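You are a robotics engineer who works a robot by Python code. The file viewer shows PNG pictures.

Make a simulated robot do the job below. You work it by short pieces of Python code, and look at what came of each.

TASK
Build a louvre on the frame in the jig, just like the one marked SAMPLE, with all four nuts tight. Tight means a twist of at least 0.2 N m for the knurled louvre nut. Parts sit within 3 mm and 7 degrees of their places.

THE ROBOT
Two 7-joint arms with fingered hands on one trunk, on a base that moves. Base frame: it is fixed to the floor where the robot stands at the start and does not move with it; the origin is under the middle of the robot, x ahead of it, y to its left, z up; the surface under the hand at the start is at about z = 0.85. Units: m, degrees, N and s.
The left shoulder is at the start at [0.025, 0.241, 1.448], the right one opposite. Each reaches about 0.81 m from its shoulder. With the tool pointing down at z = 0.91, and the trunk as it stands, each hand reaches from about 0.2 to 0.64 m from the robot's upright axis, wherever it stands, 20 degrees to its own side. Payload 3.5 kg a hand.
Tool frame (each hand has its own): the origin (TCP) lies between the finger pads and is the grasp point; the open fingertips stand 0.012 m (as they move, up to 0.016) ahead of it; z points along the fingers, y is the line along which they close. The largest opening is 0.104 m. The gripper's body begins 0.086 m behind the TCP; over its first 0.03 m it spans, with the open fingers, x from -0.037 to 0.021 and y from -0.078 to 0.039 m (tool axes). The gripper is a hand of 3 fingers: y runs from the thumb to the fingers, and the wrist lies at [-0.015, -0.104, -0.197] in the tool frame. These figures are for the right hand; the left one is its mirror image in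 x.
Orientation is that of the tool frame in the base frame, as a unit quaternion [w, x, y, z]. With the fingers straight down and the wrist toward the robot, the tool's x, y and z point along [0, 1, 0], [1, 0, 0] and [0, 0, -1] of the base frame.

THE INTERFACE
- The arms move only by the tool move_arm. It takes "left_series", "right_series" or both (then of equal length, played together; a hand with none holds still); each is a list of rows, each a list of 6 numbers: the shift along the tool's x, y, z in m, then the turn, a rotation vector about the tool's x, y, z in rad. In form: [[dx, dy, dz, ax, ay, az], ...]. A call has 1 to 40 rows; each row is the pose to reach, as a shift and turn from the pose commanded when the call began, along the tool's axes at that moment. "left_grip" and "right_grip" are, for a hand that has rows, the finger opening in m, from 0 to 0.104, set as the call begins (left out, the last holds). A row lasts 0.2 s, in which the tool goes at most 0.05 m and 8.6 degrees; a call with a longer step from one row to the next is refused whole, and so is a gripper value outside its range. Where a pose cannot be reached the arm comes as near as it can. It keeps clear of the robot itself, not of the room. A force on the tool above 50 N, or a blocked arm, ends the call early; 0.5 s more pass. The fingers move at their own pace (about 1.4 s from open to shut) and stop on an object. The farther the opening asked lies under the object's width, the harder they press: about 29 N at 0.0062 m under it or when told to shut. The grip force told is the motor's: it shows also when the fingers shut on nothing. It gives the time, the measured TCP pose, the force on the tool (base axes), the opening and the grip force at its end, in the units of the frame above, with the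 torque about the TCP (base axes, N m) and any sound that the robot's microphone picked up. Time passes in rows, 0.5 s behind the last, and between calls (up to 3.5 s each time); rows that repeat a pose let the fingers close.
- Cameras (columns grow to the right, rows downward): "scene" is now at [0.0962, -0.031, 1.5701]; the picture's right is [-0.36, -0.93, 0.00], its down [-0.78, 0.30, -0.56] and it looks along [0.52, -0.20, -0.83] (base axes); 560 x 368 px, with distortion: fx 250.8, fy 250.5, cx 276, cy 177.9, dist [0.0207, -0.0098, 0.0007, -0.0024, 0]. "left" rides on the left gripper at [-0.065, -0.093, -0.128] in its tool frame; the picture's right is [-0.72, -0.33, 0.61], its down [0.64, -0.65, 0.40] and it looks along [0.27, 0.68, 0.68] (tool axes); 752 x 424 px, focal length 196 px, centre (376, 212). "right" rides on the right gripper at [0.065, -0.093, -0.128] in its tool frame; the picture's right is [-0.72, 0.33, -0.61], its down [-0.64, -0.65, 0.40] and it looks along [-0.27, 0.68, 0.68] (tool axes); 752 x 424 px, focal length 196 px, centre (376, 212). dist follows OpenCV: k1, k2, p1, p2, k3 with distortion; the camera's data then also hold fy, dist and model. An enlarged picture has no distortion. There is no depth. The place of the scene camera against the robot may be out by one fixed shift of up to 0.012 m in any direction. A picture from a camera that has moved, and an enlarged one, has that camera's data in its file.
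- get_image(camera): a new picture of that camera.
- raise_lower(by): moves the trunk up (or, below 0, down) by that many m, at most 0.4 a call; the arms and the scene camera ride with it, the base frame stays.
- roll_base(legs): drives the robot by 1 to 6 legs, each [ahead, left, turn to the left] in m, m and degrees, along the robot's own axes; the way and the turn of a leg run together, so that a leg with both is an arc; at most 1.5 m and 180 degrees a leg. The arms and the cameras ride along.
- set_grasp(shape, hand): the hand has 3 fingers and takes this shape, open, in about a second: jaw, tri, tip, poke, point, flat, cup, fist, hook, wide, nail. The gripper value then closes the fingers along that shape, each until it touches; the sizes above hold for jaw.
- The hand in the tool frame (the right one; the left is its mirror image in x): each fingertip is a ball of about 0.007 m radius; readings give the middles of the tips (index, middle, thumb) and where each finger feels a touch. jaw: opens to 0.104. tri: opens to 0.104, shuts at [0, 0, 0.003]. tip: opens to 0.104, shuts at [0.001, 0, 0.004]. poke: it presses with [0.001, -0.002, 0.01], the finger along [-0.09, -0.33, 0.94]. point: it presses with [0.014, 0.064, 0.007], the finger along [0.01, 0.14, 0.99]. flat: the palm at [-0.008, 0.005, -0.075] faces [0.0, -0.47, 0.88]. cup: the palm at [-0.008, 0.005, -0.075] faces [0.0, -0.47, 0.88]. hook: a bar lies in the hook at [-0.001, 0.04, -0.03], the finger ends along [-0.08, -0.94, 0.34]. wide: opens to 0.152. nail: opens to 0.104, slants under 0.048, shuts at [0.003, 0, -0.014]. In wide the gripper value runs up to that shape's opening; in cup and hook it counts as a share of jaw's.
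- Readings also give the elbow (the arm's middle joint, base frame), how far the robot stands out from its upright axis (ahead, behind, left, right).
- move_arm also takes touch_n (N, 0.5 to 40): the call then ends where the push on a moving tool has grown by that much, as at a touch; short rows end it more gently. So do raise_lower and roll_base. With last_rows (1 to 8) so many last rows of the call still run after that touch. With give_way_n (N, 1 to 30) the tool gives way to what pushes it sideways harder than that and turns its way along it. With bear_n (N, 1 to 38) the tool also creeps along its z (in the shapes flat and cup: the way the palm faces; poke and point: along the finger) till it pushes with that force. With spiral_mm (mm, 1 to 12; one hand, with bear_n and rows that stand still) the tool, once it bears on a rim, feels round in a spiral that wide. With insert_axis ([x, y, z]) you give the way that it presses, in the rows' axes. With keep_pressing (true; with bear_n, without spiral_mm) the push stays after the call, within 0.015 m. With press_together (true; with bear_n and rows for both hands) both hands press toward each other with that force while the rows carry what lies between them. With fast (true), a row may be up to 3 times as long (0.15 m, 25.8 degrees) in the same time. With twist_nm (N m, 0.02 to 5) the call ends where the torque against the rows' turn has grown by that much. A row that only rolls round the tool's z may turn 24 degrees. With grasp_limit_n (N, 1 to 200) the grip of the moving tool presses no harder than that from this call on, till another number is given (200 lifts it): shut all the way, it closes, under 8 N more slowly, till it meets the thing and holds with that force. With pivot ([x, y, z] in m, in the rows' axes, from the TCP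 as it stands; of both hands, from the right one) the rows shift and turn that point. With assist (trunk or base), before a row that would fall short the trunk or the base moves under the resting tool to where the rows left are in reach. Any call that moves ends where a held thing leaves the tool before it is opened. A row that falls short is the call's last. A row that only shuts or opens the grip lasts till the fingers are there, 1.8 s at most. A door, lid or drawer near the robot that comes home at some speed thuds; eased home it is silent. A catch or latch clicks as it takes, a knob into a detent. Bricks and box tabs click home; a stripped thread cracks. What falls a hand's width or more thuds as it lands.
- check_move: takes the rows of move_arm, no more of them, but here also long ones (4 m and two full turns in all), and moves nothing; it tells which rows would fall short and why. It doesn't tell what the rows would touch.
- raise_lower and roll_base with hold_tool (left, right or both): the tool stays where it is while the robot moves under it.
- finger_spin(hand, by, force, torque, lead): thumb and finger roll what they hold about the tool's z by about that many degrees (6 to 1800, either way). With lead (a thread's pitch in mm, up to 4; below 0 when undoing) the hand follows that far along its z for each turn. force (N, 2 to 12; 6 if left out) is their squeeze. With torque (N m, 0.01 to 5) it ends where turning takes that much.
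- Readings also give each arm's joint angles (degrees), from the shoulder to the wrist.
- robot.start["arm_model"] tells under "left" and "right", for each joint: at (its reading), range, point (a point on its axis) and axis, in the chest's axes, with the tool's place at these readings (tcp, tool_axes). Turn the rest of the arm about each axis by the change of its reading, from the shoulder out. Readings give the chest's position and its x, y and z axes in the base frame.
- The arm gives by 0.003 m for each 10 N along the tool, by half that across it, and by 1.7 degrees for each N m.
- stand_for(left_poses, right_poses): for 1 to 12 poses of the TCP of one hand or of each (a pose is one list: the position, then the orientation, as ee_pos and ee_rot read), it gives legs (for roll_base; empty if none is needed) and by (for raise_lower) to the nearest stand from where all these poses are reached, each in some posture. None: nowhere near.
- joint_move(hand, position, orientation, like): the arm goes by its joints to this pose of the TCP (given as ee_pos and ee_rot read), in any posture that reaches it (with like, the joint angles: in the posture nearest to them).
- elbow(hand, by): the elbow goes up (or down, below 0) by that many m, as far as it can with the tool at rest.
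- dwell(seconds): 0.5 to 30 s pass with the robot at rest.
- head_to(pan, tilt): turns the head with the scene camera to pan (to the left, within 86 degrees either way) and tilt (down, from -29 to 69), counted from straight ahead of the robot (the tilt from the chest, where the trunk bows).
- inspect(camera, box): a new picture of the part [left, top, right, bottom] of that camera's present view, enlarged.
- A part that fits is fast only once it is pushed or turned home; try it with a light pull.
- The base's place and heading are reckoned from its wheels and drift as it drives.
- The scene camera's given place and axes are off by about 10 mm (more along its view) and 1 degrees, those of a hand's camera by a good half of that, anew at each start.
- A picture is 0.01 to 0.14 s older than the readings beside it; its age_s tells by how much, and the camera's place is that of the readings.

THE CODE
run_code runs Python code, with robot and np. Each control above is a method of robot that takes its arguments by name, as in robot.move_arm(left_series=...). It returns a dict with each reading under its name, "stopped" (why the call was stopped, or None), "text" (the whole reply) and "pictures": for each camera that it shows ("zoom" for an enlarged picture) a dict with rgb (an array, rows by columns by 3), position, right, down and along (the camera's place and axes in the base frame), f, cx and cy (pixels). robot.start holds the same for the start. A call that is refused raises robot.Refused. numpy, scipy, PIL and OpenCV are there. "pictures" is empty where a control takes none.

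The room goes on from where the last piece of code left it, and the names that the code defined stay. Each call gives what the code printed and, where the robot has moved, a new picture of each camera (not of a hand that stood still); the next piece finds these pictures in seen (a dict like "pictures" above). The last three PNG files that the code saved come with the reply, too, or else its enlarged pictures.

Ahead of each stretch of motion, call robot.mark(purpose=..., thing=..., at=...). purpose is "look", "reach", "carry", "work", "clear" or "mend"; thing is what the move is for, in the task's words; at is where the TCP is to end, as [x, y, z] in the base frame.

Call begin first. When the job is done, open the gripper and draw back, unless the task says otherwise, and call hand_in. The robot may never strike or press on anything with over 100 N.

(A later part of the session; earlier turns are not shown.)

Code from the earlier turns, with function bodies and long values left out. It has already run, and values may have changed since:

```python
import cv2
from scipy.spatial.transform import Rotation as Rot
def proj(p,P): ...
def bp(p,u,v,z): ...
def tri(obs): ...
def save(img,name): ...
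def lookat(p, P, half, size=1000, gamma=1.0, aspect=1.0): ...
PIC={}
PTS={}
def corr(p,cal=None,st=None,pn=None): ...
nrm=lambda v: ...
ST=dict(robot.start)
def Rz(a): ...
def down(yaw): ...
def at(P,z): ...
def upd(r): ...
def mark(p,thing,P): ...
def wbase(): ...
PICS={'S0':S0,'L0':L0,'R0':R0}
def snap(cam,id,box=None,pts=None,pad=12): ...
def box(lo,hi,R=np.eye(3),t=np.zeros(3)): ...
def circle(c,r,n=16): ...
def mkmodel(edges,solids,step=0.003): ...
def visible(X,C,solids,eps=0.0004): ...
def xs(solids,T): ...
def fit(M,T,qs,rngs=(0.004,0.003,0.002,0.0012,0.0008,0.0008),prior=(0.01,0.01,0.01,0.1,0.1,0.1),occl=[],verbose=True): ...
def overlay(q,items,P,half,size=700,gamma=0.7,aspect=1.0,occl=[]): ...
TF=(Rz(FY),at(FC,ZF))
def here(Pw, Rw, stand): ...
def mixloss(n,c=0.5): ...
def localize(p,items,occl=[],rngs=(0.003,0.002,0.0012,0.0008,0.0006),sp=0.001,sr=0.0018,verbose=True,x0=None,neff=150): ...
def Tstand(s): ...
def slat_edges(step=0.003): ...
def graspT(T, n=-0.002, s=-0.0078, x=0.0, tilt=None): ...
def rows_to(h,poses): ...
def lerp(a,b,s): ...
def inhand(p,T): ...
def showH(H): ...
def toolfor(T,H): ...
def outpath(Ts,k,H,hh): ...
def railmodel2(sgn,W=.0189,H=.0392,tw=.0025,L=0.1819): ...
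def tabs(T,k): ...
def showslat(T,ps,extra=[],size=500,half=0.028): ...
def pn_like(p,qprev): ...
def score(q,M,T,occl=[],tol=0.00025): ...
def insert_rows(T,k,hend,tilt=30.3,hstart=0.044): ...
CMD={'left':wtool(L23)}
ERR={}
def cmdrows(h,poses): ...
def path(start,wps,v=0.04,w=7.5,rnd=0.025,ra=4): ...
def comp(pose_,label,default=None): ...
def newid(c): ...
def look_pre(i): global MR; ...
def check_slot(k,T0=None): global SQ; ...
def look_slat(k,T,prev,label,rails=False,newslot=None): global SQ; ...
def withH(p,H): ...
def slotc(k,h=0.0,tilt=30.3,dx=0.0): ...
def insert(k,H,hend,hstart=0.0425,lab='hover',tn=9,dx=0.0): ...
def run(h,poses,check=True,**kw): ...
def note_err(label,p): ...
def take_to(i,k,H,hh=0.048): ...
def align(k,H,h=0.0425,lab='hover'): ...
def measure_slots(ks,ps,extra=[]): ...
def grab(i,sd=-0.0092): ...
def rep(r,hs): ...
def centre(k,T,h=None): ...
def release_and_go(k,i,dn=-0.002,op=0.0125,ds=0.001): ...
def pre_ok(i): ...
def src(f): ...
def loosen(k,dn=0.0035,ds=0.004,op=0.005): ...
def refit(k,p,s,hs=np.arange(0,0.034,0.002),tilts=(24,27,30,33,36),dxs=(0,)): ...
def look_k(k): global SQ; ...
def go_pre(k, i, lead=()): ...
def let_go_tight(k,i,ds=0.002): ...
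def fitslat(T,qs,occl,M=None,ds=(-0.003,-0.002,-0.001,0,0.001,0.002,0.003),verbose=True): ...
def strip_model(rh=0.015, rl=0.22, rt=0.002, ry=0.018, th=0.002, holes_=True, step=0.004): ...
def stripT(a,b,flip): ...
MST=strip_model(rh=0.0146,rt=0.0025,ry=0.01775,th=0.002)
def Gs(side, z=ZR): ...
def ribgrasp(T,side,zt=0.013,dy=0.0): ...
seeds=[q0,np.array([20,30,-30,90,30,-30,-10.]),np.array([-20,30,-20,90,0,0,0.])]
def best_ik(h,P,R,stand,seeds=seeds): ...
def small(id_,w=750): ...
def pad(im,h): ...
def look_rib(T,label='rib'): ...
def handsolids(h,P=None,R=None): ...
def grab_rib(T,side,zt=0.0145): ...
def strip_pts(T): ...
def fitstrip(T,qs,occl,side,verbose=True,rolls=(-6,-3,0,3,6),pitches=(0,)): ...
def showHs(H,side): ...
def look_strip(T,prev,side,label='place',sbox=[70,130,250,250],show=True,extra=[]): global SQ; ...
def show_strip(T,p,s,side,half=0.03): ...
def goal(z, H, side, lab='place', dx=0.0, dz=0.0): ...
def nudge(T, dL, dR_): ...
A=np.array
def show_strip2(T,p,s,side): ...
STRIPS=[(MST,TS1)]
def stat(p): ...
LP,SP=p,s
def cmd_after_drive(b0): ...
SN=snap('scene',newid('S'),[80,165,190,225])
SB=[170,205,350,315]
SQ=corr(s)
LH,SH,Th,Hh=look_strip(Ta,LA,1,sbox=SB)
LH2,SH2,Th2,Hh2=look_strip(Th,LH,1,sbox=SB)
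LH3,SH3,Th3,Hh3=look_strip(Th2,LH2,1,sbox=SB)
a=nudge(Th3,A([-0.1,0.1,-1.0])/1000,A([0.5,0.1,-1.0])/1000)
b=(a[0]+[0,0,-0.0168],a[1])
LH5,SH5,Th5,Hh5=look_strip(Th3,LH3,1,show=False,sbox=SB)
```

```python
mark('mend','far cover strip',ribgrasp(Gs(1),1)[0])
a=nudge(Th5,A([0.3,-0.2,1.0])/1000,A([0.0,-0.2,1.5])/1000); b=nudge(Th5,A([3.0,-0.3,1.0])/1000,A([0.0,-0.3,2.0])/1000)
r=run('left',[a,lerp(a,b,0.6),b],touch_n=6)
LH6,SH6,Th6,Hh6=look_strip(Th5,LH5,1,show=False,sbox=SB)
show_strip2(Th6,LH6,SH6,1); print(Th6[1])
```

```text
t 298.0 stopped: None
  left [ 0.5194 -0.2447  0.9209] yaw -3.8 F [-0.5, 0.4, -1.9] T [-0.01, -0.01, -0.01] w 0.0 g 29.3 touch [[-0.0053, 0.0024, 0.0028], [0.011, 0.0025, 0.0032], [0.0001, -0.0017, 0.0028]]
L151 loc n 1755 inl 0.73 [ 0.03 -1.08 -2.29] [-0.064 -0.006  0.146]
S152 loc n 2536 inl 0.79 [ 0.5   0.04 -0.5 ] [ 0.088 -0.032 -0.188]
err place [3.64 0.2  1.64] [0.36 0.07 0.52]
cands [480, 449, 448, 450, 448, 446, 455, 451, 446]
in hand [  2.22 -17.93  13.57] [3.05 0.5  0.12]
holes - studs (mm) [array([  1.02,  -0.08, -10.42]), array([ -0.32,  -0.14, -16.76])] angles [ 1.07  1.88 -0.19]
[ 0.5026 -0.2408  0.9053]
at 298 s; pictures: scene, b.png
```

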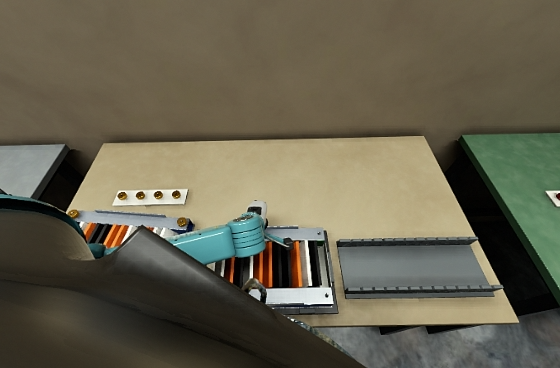

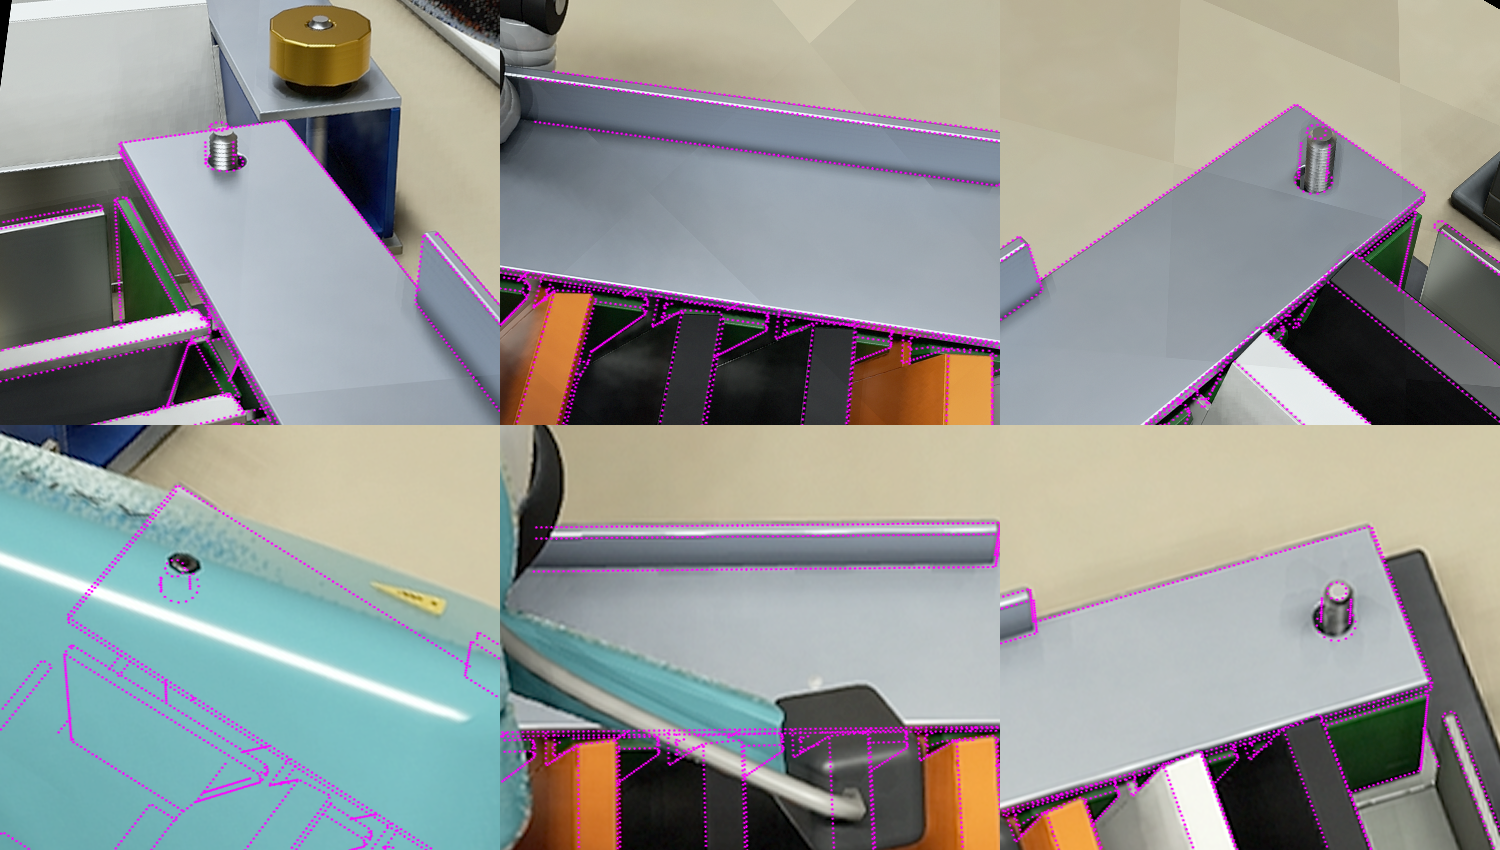

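```python
mark('carry','far cover strip',ribgrasp(Gs(1),1)[0])
a=nudge(Th6,A([0.3,0,-7.0])/1000,A([0.5,0,-1.5])/1000); b=nudge(Th6,A([0.2,0,-12.6])/1000,A([0.5,0,-6.2])/1000)
c0=Th6[1]+[0,0,-0.009]; dR=Rot.from_rotvec(-Th6[0][:,1]*np.radians(1.5)).as_matrix(); b=(dR@(b[0]-c0)+c0,dR@b[1])
P0=CMD['left']
r=run('left',[lerp(P0,a,0.25),lerp(P0,a,0.6),a,lerp(a,b,0.4),lerp(a,b,0.75),b],touch_n=6)
LH7,SH7,Th7,Hh7=look_strip(Th6,LH6,1,show=False,sbox=SB)
show_strip2(Th7,LH7,SH7,1); print(Th7[1])
```

```text
t 299.4 stopped: None
  left [ 0.518  -0.2437  0.9128] yaw -3.8 F [-1.6, 1.2, 0.9] T [-0.02, 0.04, 0.01] w 0.0 g 28.8 touch [[-0.0055, 0.0016, 0.0029], [0.0115, 0.002, 0.0034], [0.0006, -0.003, 0.0029]]
L153 loc n 1415 inl 0.84 [ 1.63 -0.59 -1.05] [ 0.04  -0.01   0.082]
S154 loc n 2292 inl 0.79 [ 0.94 -0.27 -0.51] [ 0.109 -0.006 -0.208]
err place [3.67 0.44 3.83] [0.45 0.15 0.4 ]
cands [497, 494, 498, 497, 494, 497, 497, 493, 497]
in hand [  2.22 -17.82  13.52] [ 3.3   0.32 -0.16]
holes - studs (mm) [array([  1.08,   0.23, -21.11]), array([  0.67,   0.05, -20.48])] angles [-0.12  0.7  -0.06]
[ 0.5031 -0.2405  0.8981]
at 299 s; pictures: scene, left, b.png
```

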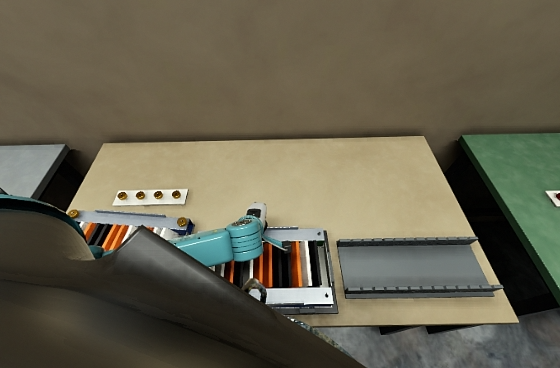

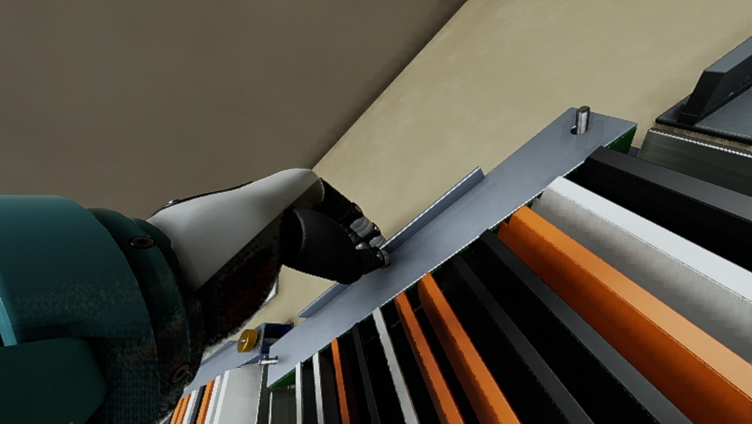

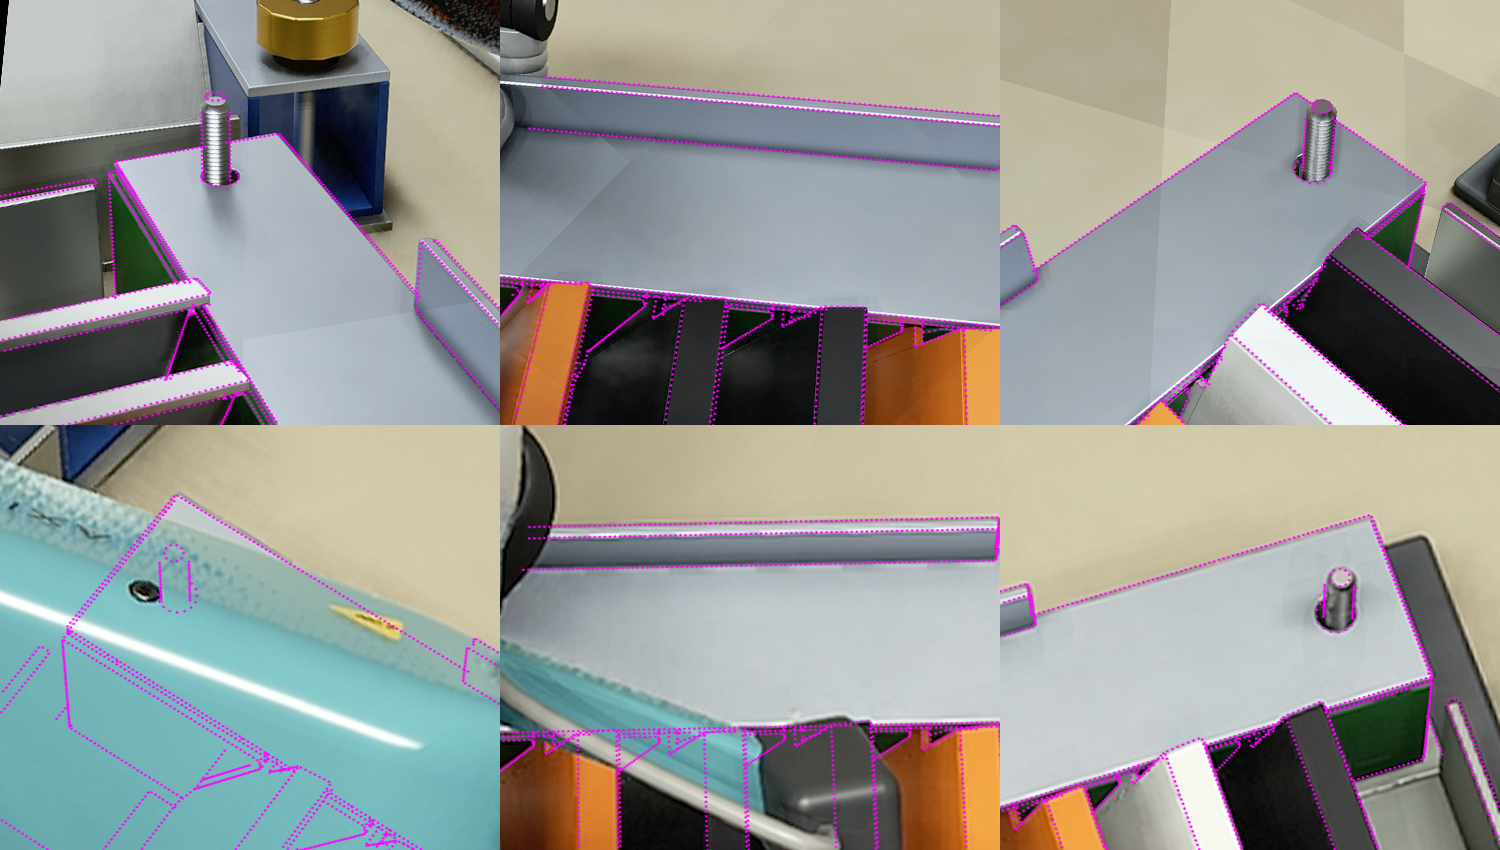

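```python
SN2=snap('scene',newid('S'),[100,175,200,240]); PIC[SN2['id']]=pn_like(SN2,SQ)
ids=[SN['id'],SN2['id'],'L10','R9','L9','L124']
print([ (i,corr(PICS[i])['position'].round(3)) for i in ids])
c=np.array([0.70,0.125,0.868])
save(np.vstack([np.hstack([lookat(corr(PICS[i]),c,0.125,750,0.8,0.55)['rgb'] for i in ids[j:j+2]]) for j in (0,2,4)]),'b.png')
```

```text
[('S138', array([ 0.218, -0.285,  1.477])), ('S155', array([ 0.207, -0.276,  1.577])), ('L10', array([0.713, 0.139, 1.006])), ('R9', array([ 0.487, -0.251,  1.19 ])), ('L9', array([0.494, 0.134, 1.182])), ('L124', array([ 0.501, -0.335,  1.084]))]
at 299 s; pictures: b.png
```

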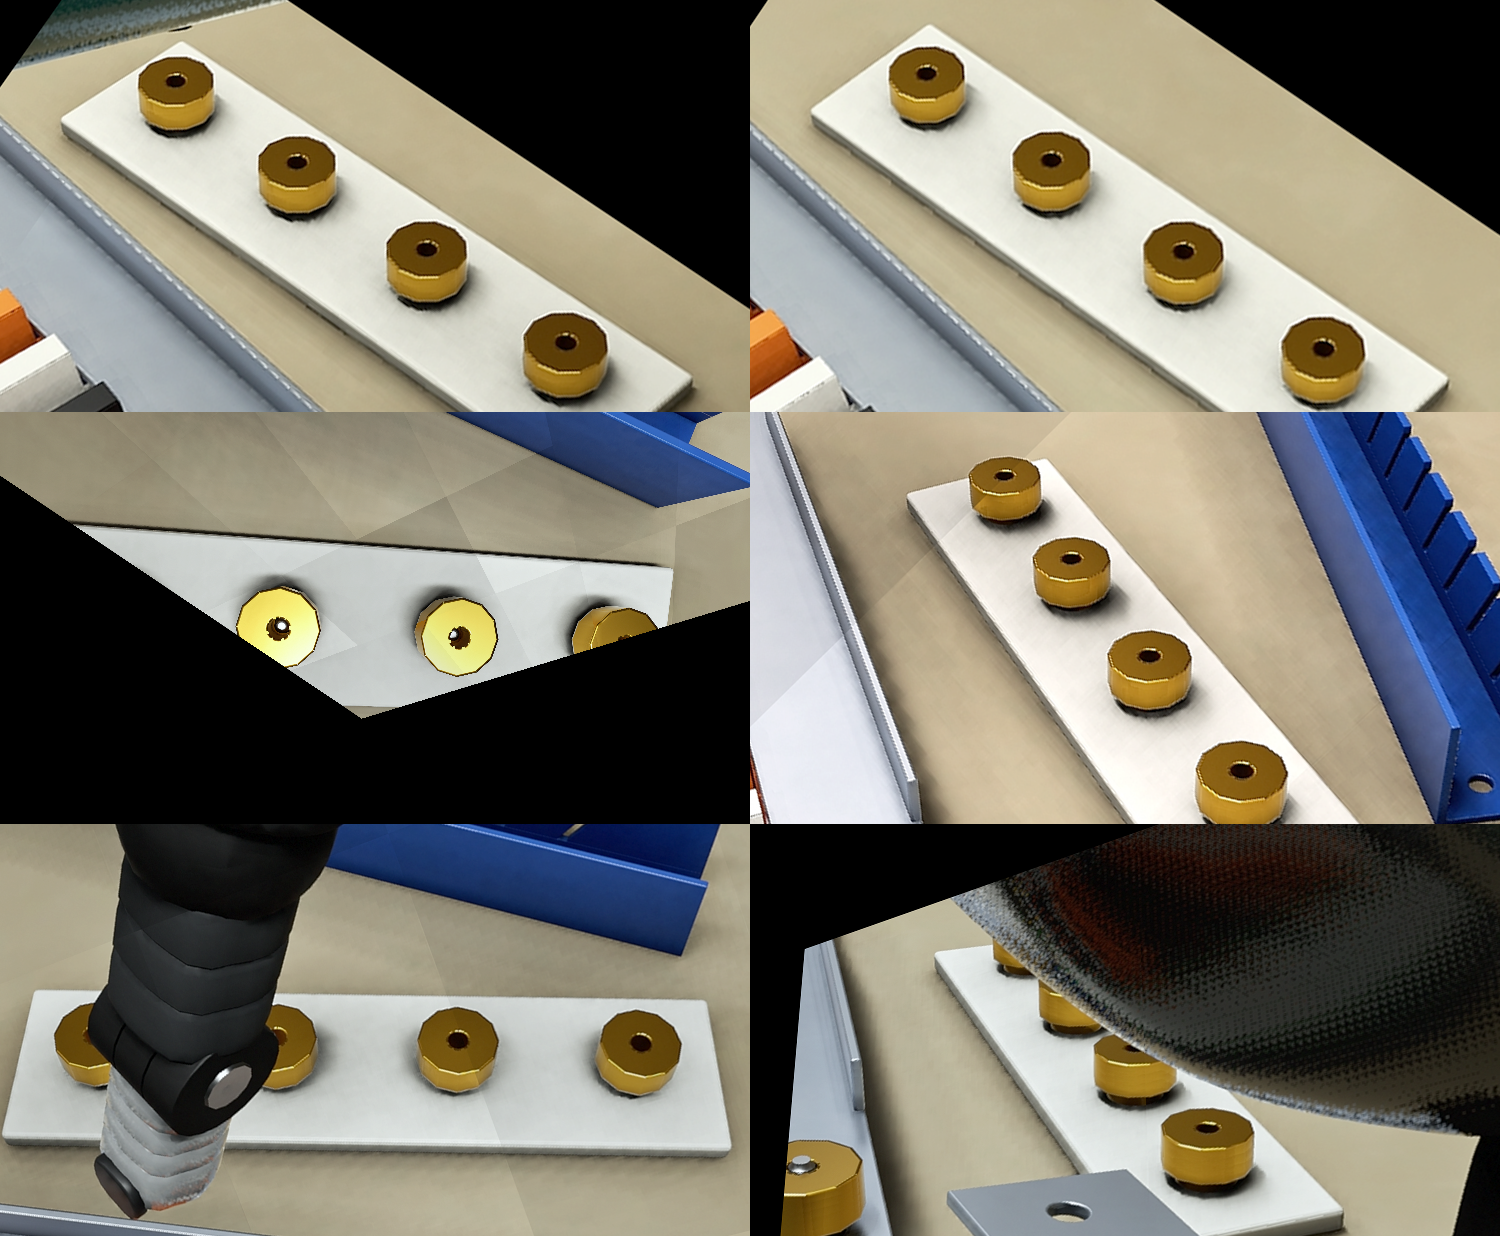

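```python
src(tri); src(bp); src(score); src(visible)
V={i:lookat(corr(PICS[i]),c,0.125,750,0.8,0.55) for i in ids}
obs={0:{ids[0]:(567,342),ids[1]:(1323-750,348),'R9':(1241-750,771-412),'L9':(641,1043-824)},
     1:{ids[0]:(427,248),ids[1]:(1183-750,251),'R9':(1150-750,656-412),'L9':(458,1040-824),'L10':(459,637-412)},
     2:{ids[0]:(297,161),ids[1]:(1051-750,159),'R9':(1071-750,559-412),'L10':(278,628-412)},
     3:{ids[0]:(176,80),ids[1]:(926-750,73),'R9':(1004-750,475-412)}}
def tri2(rays):
    Am=sum(np.eye(3)-np.outer(d,d) for o,d in rays); b=sum((np.eye(3)-np.outer(d,d))@o for o,d in rays); X=np.linalg.solve(Am,b)
    return X,[round(float(np.linalg.norm(np.cross(X-o,d)))*1000,2) for o,d in rays]
def ray(v,uv): return v['position'],nrm(v['along']+(uv[0]-v['cx'])/v['f']*v['right']+(uv[1]-v['cy'])/v['f']*v['down'])
NUT={}
for k,o in obs.items():
    NUT[k],e=tri2([ray(V[i],uv) for i,uv in o.items()]); print(k,NUT[k],e)
cor={'farR':{ids[0]:(693,381),ids[1]:(1448-750,380),'L9':(707,1001-824),'L10':(672,568-412)},'nearL':{ids[0]:(62,121),ids[1]:(811-750,114),'R9':(907-750,494-412),'L9':(3,1137-824)},'farL':{ids[0]:(182,41),ids[1]:(932-750,24),'R9':(1046-750,460-412),'L9':(35,991-824)}}
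for k,o in cor.items(): print(k,*tri2([ray(V[i],uv) for i,uv in o.items()]))
print(bp(V['L9'],np.array([[731,1151-824.]]),0.8525) if True else '')
```

```text
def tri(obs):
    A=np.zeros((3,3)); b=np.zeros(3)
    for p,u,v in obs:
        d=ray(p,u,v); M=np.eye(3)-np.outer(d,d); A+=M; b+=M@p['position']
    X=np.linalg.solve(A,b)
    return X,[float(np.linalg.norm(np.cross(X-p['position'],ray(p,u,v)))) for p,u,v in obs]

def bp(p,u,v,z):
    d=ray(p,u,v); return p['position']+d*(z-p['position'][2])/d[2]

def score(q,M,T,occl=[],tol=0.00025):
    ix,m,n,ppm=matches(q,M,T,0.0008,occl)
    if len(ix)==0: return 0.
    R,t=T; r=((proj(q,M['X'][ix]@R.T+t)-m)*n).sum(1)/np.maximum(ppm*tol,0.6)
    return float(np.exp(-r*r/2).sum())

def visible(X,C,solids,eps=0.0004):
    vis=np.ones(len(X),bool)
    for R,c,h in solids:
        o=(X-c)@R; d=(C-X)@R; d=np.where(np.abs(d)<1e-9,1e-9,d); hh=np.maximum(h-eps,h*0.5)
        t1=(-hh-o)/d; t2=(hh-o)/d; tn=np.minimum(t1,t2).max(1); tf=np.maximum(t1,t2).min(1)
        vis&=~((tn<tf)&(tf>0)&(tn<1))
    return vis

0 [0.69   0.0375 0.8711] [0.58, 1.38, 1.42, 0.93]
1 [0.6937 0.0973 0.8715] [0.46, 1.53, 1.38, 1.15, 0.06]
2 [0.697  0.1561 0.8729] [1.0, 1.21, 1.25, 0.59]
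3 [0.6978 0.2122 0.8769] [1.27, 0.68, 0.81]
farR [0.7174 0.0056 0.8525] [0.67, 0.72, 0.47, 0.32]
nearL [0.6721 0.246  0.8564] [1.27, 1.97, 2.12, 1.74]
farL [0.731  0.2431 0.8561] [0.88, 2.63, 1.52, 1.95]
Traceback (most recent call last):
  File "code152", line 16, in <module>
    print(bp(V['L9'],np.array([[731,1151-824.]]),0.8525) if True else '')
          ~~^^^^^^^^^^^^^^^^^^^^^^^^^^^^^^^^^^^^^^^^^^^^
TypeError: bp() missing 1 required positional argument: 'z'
at 299 s; pictures: none, as the robot has not moved
```

```python
rayv=ray
def ray(p,u,v): return nrm(p['along']+(u-p['cx'])/p['f']*p['right']+(v-p['cy'])/p['f']*p['down'])
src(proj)
cN=np.array([0.4068,0.0156,0.903]); 
vs=[lookat(corr(PICS[i]),cN,0.025,500,0.6) for i in ('L131','L133','R9')]
def grid(v):
    im=v['rgb'].copy()
    for x in range(0,500,50): cv2.line(im,(x,0),(x,8),(0,255,255),1); cv2.line(im,(0,x),(8,x),(0,255,255),1)
    return im
q=corr(PICS['L149']); 
cF=tri2([(corr(PICS['L149'])['position'],nrm(lookat(corr(PICS['L149']),Th5[1]+TF[0]@[0,0.15,0.003],0.05,500,0.7,0.85)['along'])),(corr(PICS['R9'])['position'],np.array([0,1.,0]))])
vs2=[lookat(corr(PICS[i]),np.array([0.566,0.006,0.903]),0.025,500,0.6) for i in ('L149','L124','R9')]
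save(np.vstack([np.hstack([grid(v) for v in vs]),np.hstack([grid(v) for v in vs2])]),'b.png')
for v in vs+vs2: print(v['position'].round(3),np.degrees(np.arcsin(-v['along'][2])).round(1))
```

```text
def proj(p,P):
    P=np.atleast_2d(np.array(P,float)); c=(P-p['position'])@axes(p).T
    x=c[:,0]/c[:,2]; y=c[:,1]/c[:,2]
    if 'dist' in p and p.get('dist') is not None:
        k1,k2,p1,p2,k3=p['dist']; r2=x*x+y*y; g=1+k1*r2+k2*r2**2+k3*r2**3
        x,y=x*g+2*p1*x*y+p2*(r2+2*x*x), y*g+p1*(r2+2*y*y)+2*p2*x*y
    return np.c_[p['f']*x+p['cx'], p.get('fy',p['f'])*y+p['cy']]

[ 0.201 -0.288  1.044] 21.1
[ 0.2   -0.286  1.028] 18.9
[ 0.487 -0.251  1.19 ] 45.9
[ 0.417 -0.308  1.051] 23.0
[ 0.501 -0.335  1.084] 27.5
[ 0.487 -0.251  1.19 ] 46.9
at 299 s; pictures: b.png
```

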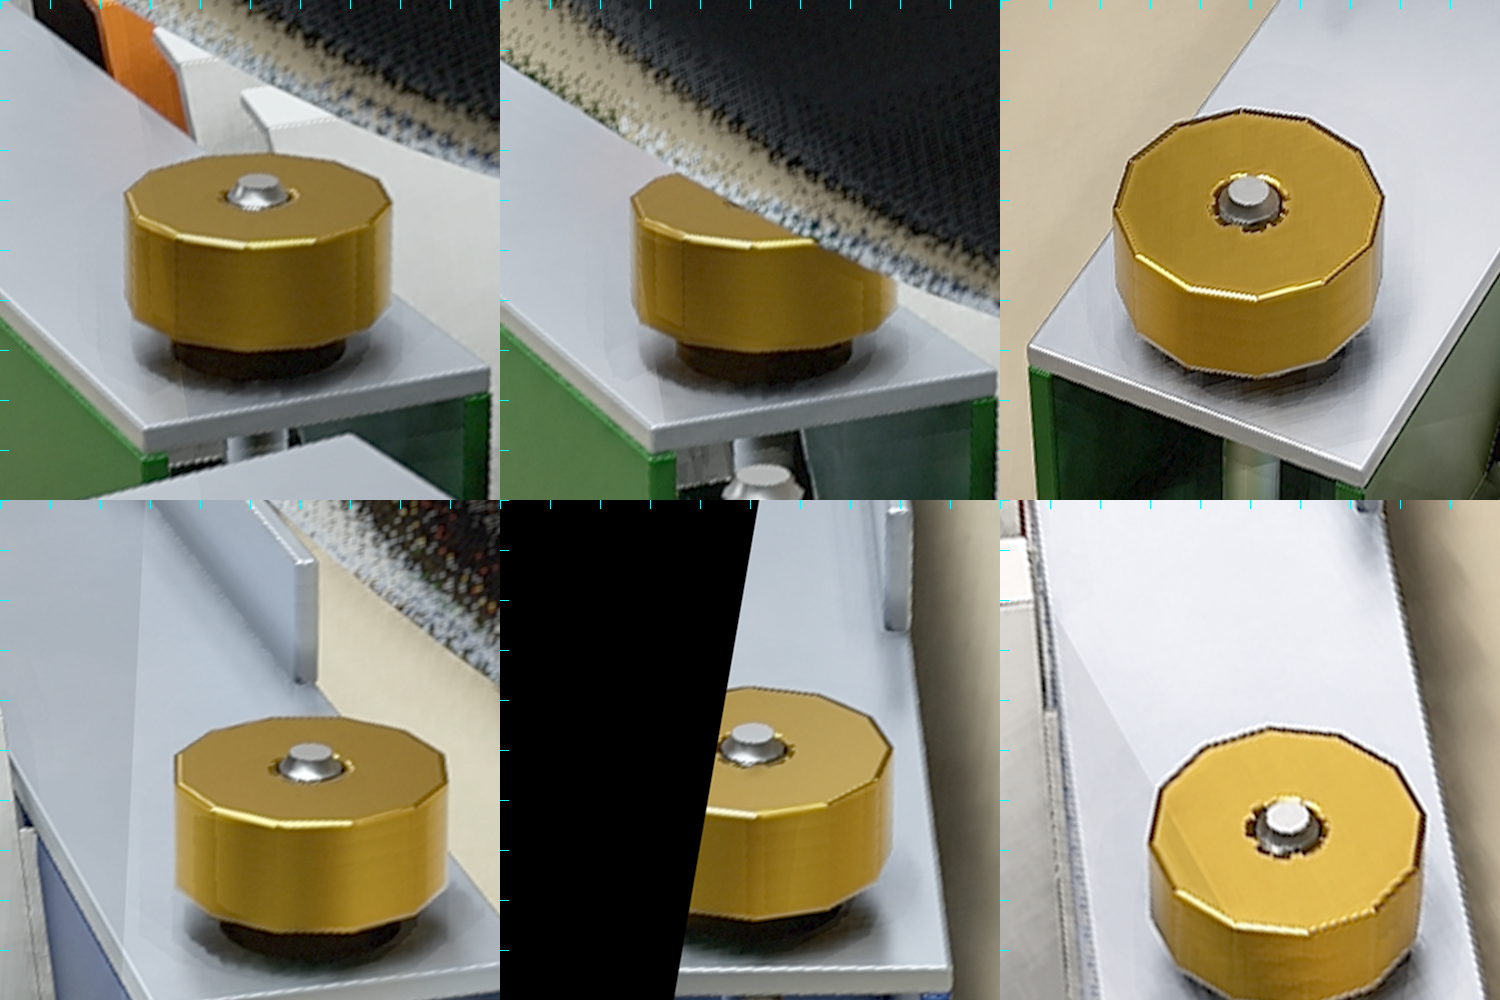

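```python
RN=0.01346; HN=0.017
def nut_model(R=RN,H=HN,hd=0.012,rh=0.0087,rhole=0.0036):
    # origin: middle of the top face
    ang=np.radians(np.arange(13)*30); e=[]
    for z in (0,-hd):
        P=np.c_[R*np.cos(ang),R*np.sin(ang),np.full(13,z)]; e+=[(P[i],P[i+1],0.0015) for i in range(12)]
    e+=[a+(0.01,) for a in circle(np.zeros(3),rhole,12)]
    ap=R*np.cos(np.radians(15)); hw=R*np.sin(np.radians(15))
    so=[box([-ap,-hw,-hd],[ap,hw,0],Rz(15+30*i)) for i in range(6)]
    return mkmodel(e,so)
MN0=nut_model()
def nutM(q,T):
    # adds the two silhouette edges seen from this camera
    c=T[0].T@(q['position']-T[1]); ang=np.radians(np.arange(12)*30); P=np.c_[RN*np.cos(ang),RN*np.sin(ang)]
    d=P-c[:2]; a=np.arctan2(np.cross(-c[:2],d),d@-c[:2]); e=list(MN0['edges'])
    for i in (a.argmin(),a.argmax()): e.append((np.r_[P[i],-0.001],np.r_[P[i],-0.011],0.001))
    return mkmodel(e,MN0['solids'])
def fitnut(T,qs,occl=[],prior=(0.002,0.002,0.001,0.003,0.003,0.3),yaws=(0,7.5,15,22.5),rngs=(0.003,0.002,0.0012,0.0008,0.0006),verbose=True):
    c=[]
    for y in yaws:
        Ta=(T[0]@Rz(y),T[1]); M=nutM(qs[0],Ta) if len(qs)==1 else MN0
        Ta=fit(M,Ta,qs,rngs=rngs,prior=prior,occl=occl,verbose=False); c.append((sum(score(q,M,Ta,occl) for q in qs),Ta))
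    b=max(c,key=lambda a:a[0])
    if verbose: print('nut',[int(a[0]) for a in c],b[1][1].round(4),Rot.from_matrix(b[1][0]).as_euler('xyz',degrees=True).round(1))
    return b[1]
TN={}
for k,g_ in enumerate([(0.690,0.0375),(0.6935,0.0973),(0.697,0.157),(0.7005,0.217)]):
    TN[k]=fitnut((np.eye(3),np.array(g_+(0.8708,))),[corr(PICS[i]) for i in (['R9','L9','L10'] if k<2 else ['R9','L10'])])
save(np.vstack([np.hstack([overlay(corr(PICS[i]),[(MN0,TN[k])],TN[k][1],0.025,370) for k in range(4)]) for i in ('R9','L10',SN2['id'])]),'b.png')
st=wbase()+(1.446,); qn=np.array(ST['left_joint angles']); seeds2=[qn]+seeds
for k in range(4): print('nut',k,{y:round(float(best_ik('left',TN[k][1],down(y),st,seeds2)[0])) for y in (-20,0,15,30,45)})
for nm in ('sFL','sFR','sNL','sNR'): print(nm,{y:round(float(best_ik('left',at(PTS[nm],0.935),down(y),st,seeds2)[0])) for y in (-130,-110,-90,-60,-30,0,20,40)})
```

```text
nut [149, 136, 142, 149] [0.6898 0.0382 0.8723] [-0.   1.1 -3.4]
nut [146, 141, 144, 148] [0.6932 0.098  0.8723] [-0.4 -0.8 24.5]
nut [102, 100, 102, 103] [0.6967 0.1566 0.8741] [ 0.1 -0.1 27.9]
nut [41, 38, 33, 39] [0.7013 0.2166 0.8702] [-0.1  3.9 -0.3]
nut 0 {-20: 63, 0: 58, 15: 65, 30: 59, 45: 54}
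nut 1 {-20: 51, 0: 55, 15: 62, 30: 56, 45: 58}
nut 2 {-20: 33, 0: 49, 15: 55, 30: 54, 45: 56}
nut 3 {-20: -31, 0: 15, 15: 35, 30: 42, 45: 43}
sFL {-130: 50, -110: 43, -90: 44, -60: 35, -30: 28, 0: 24, 20: 24, 40: 27}
sFR {-130: 51, -110: 56, -90: 55, -60: 49, -30: 44, 0: 28, 20: 19, 40: 12}
sNL {-130: 29, -110: 27, -90: 25, -60: 22, -30: 20, 0: 18, 20: 18, 40: 18}
sNR {-130: 47, -110: 41, -90: 37, -60: 36, -30: 32, 0: 19, 20: 12, 40: 5}
at 299 s; pictures: b.png
```

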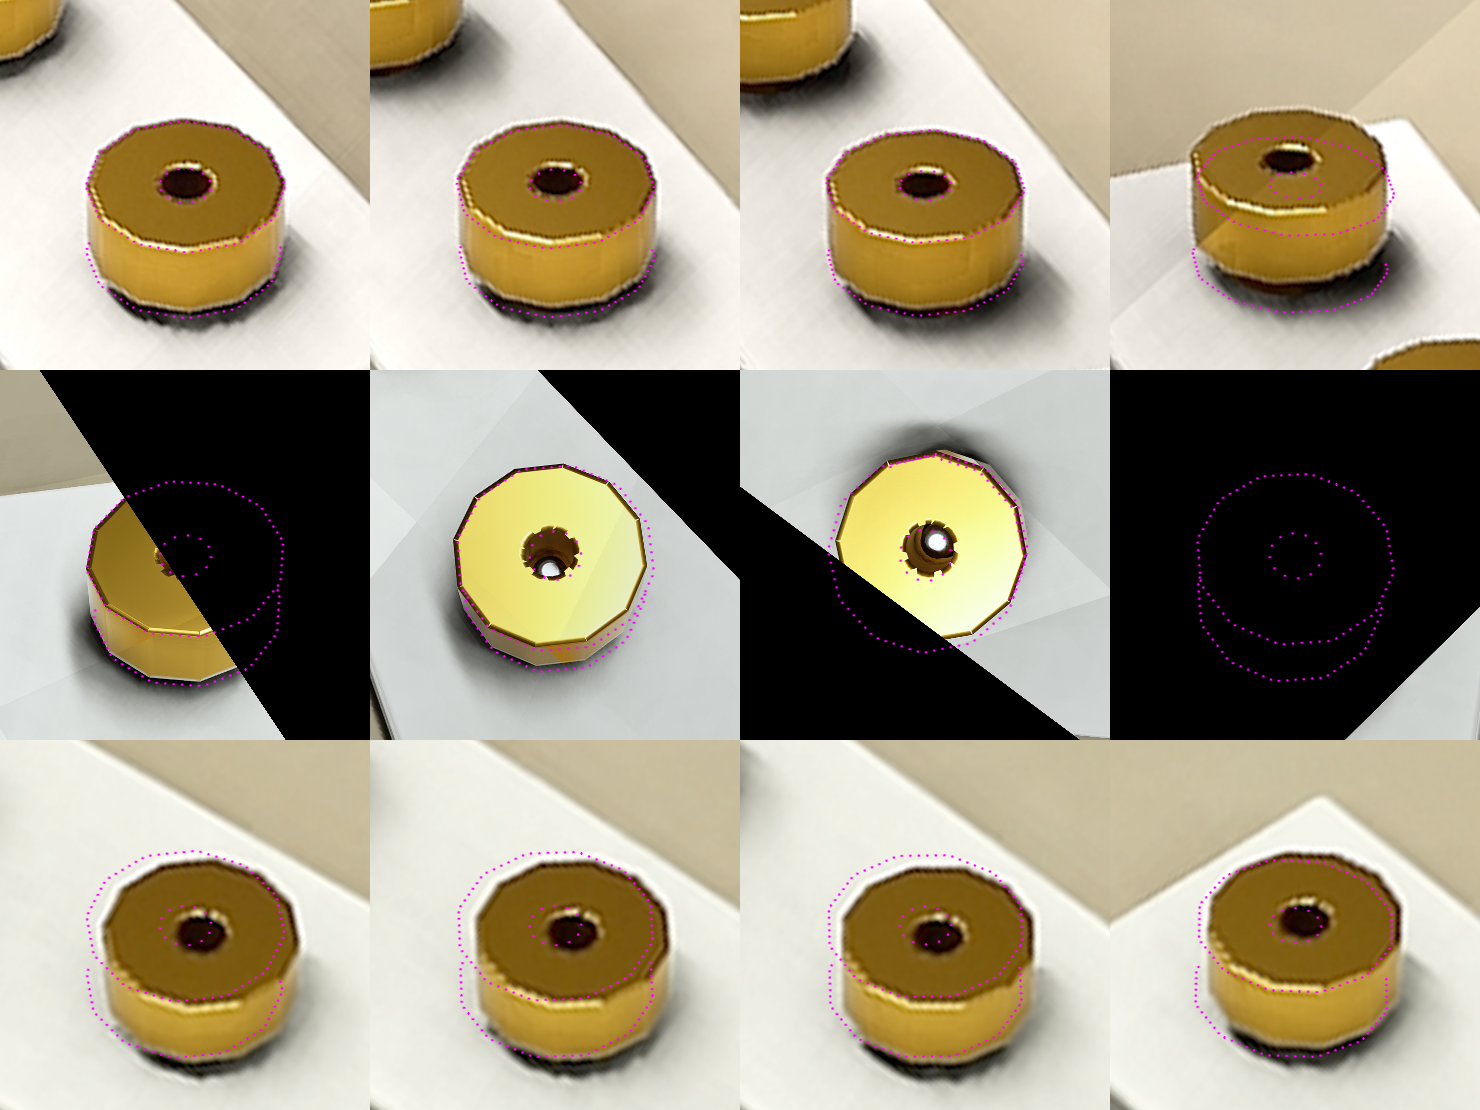

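```python
TS2=(Gs(1)[0],at(Th7[1],0.8977)); STRIPS.append((MST,TS2))
for k,g_ in enumerate([(0.6905,0.0372),(0.6940,0.0971),(0.6975,0.157),(0.701,0.2169)]): TN[k]=(TN[k][0] if k<2 else np.eye(3),np.array(g_+(0.8695,)))
ERR['nut']=(np.array([0.003,0.002,0.001]),ERR['place'][1])
YN=[5,10,20,25]
pre=comp((TN[0][1]+[0,0,0.05],down(YN[0])),'nut')
Pc,Rc=CMD['left']; a=(Pc+[0,0,0.0015],Rc)
poses=[a,a,a]+path(a,[(a[0]+[0,0,0.03],Rc),(at(a[0]+[0.015,0.025,0],0.975),Rc),(at(pre[0]+[-0.012,-0.02,0],0.965),pre[1]),pre],v=0.042,rnd=0.025,ra=4)
mark('reach','nut',TN[0][1]); print(len(poses))
r=run('left',poses,left_grip=0.0125)
r=upd(robot.set_grasp(shape='tip',hand='left')); rep(r,['left']); print(r['text']); print(ST['left_fingertips'])
LN=snap('left',newid('L'),pts=[TN[0][1]+[x,y,z] for x in (-0.15,0.05) for y in (-0.06,0.1,0.22) for z in (-0.02,0.05)],pad=10)
q=corr(LN); save(np.hstack([overlay(q,[(MN0,TN[k]) for k in range(4)],TN[0][1]+[0,0.04,0],0.09,750),overlay(q,[(MN0,TN[k]) for k in range(4)],TN[0][1],0.03,750)]),'b.png')
```

```text
17
t 303.2 stopped: None
  left [0.6891 0.0367 0.9226] yaw 5.3 F [-0.3, 0.5, 0.9] T [-0.02, 0.03, -0.02] w 0.0148 g 0.0 touch None
t 304.1 stopped: None
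  left [0.6889 0.0366 0.9227] yaw 5.3 F [-0.1, -0.2, -0.3] T [0.01, 0.02, -0.01] w 0.0997 g 0.0 touch None
t: 304.1
left_ee_pos: [0.6949, 0.0357, 0.9257]
left_ee_rot: [0.003, 0.675, 0.738, -0.002]
left_wrist_force: [-0.1, -0.2, -0.3]
left_wrist_torque: [0.01, 0.02, -0.01]
left_width: 0.0997
left_grip_force: 0.0
left_shape: tip
left_fingertips: [[0.0004, 0.0548, 0.0026], [0.0086, -0.0041, -0.0438], [-0.0006, -0.0592, 0.002]]
left_joint angles: [-21.4, 61.0, -13.1, 86.8, 13.2, -35.4, 78.4]
left_elbow: [0.4026, 0.1628, 1.2955]
right_ee_pos: [0.2071, -0.7547, 1.18]
right_ee_rot: [0.0, 0.592, 0.806, 0.003]
right_wrist_force: [0.6, -0.2, 0.1]
right_wrist_torque: [0.01, 0.01, -0.01]
right_width: 0.0695
right_grip_force: 0.0
right_shape: jaw
right_fingertips: [[0.0059, 0.0426, 0.0038], [-0.0109, 0.042, 0.004], [0.0001, -0.0435, 0.0026]]
right_joint angles: [15.5, 91.6, -29.3, 115.0, 108.7, -44.5, -39.6]
right_elbow: [-0.1478, -0.7247, 1.447]
trunk travel left (down, up): [-0.54, 0.214]
robot x, y, heading: [0.1198, -0.2521, -35.3]
stands out: [0.418, 0.24, 0.612, 0.604]
chest position: [0.1252, -0.254, 1.447]
chest axes: [[0.8192, -0.5734, -0.0137], [0.5734, 0.8193, 0.0], [0.0112, -0.0078, 0.9999]]
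head pan, tilt: [30.0, 54.0]
[[0.0004, 0.0548, 0.0026], [0.0086, -0.0041, -0.0438], [-0.0006, -0.0592, 0.002]]
at 304 s; pictures: scene, left, b.png
```

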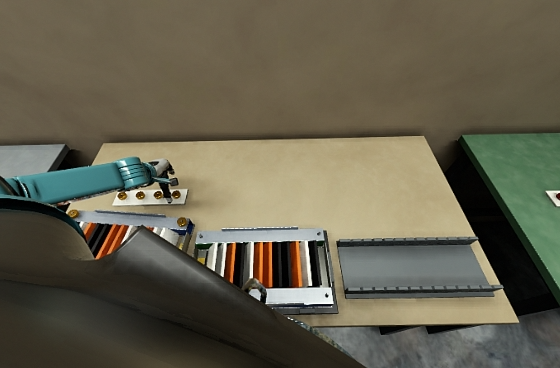

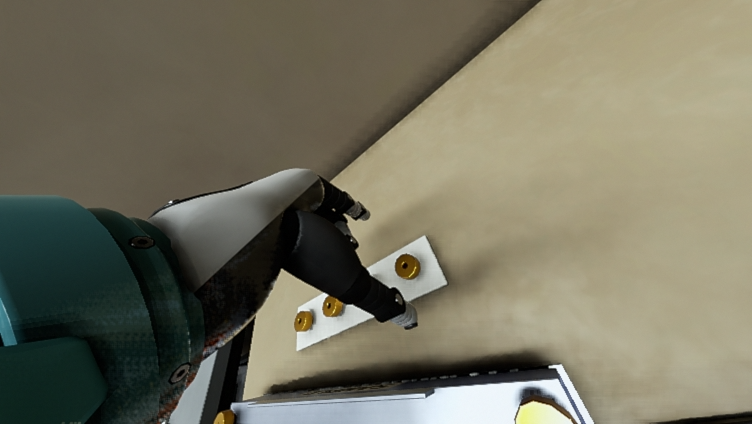

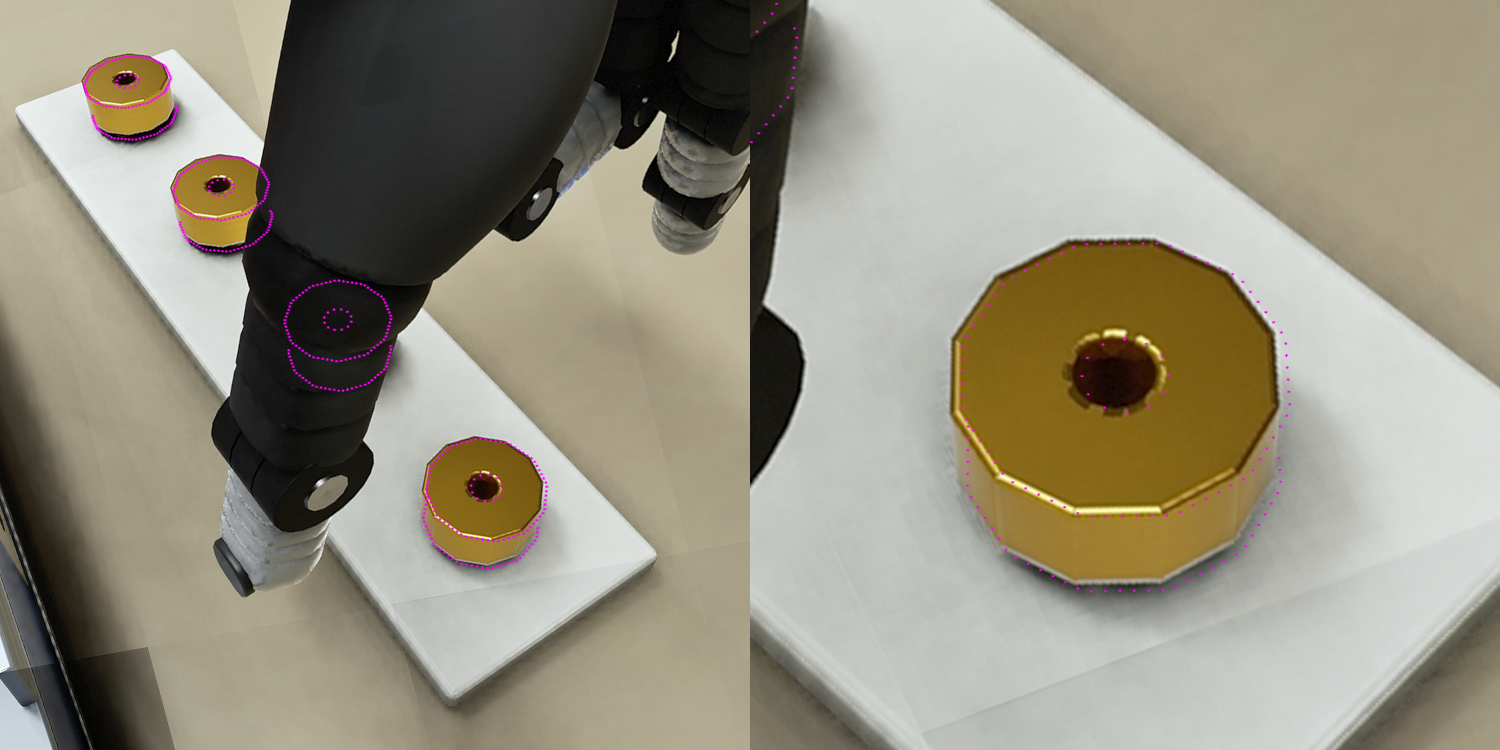

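```python
q=corr(LN); occ=handsolids('left')
res=[]
for hd in (0.011,0.0115,0.012):
    for R_ in (0.0132,0.01346,0.0137):
        RN=R_; MN0=nut_model(R=R_,hd=hd,rhole=0.0037)
        T=fitnut(TN[0],[q],prior=(0.002,0.002,0.0003,0.0005,0.0005,0.3),yaws=(0,),verbose=False); res.append((score(q,nutM(q,T),T,[],tol=0.00012),hd,R_,T[1].round(4)))
for a in sorted(res,key=lambda a:-a[0]): print(a)
v=lookat(q,TN[0][1]+[0,0.04,0],0.09,750)
for z in (0.8515,0.8525,0.8535):
    C=[bp(v,*uv,z) for uv in ((657,553),(452,699),(16,106),(175,49))]; print(z,np.round(C,4)[:,:2].tolist(),[round(float(np.linalg.norm(C[i]-C[(i+1)%4])),4) for i in range(4)])
s=snap('scene',newid('S'),SB); localize(s,stat(s),handsolids('left'),x0=pn_like(s,SQ),sp=0.0015); SQ=corr(s)
save(overlay(corr(s),stat(s),TF[1]+[0.02,0,0.03],0.21,1400,aspect=0.7),'c.png')
```

```text
(80.05580828782891, 0.011, 0.0137, array([0.692 , 0.0395, 0.866 ]))
(79.20441766380813, 0.0115, 0.0137, array([0.6917, 0.0393, 0.8664]))
(77.48915719829897, 0.011, 0.01346, array([0.6906, 0.0383, 0.8689]))
(77.45833986813533, 0.012, 0.0132, array([0.6897, 0.0376, 0.8709]))
(76.97716553985238, 0.0115, 0.0132, array([0.6899, 0.0377, 0.8707]))
(76.46704813462165, 0.0115, 0.01346, array([0.6903, 0.0381, 0.8694]))
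(76.46560747737719, 0.011, 0.0132, array([0.6893, 0.0372, 0.8718]))
(76.34176685174788, 0.012, 0.01346, array([0.691 , 0.0387, 0.8681]))
(76.22353649973675, 0.012, 0.0137, array([0.6924, 0.0399, 0.8651]))
0.8515 [[0.7185, 0.0072], [0.659, 0.0103], [0.6746, 0.252], [0.7333, 0.2477]] [0.0596, 0.2423, 0.0588, 0.2409]
0.8525 [[0.7179, 0.007], [0.6587, 0.01], [0.6743, 0.2506], [0.7327, 0.2463]] [0.0593, 0.2411, 0.0586, 0.2397]
0.8535 [[0.7174, 0.0068], [0.6584, 0.0098], [0.6739, 0.2492], [0.732, 0.2449]] [0.0591, 0.2399, 0.0583, 0.2385]
S157 loc n 3377 inl 0.82 [ 0.5   0.07 -0.62] [ 0.077 -0.012 -0.16 ]
at 304 s; pictures: c.png
```

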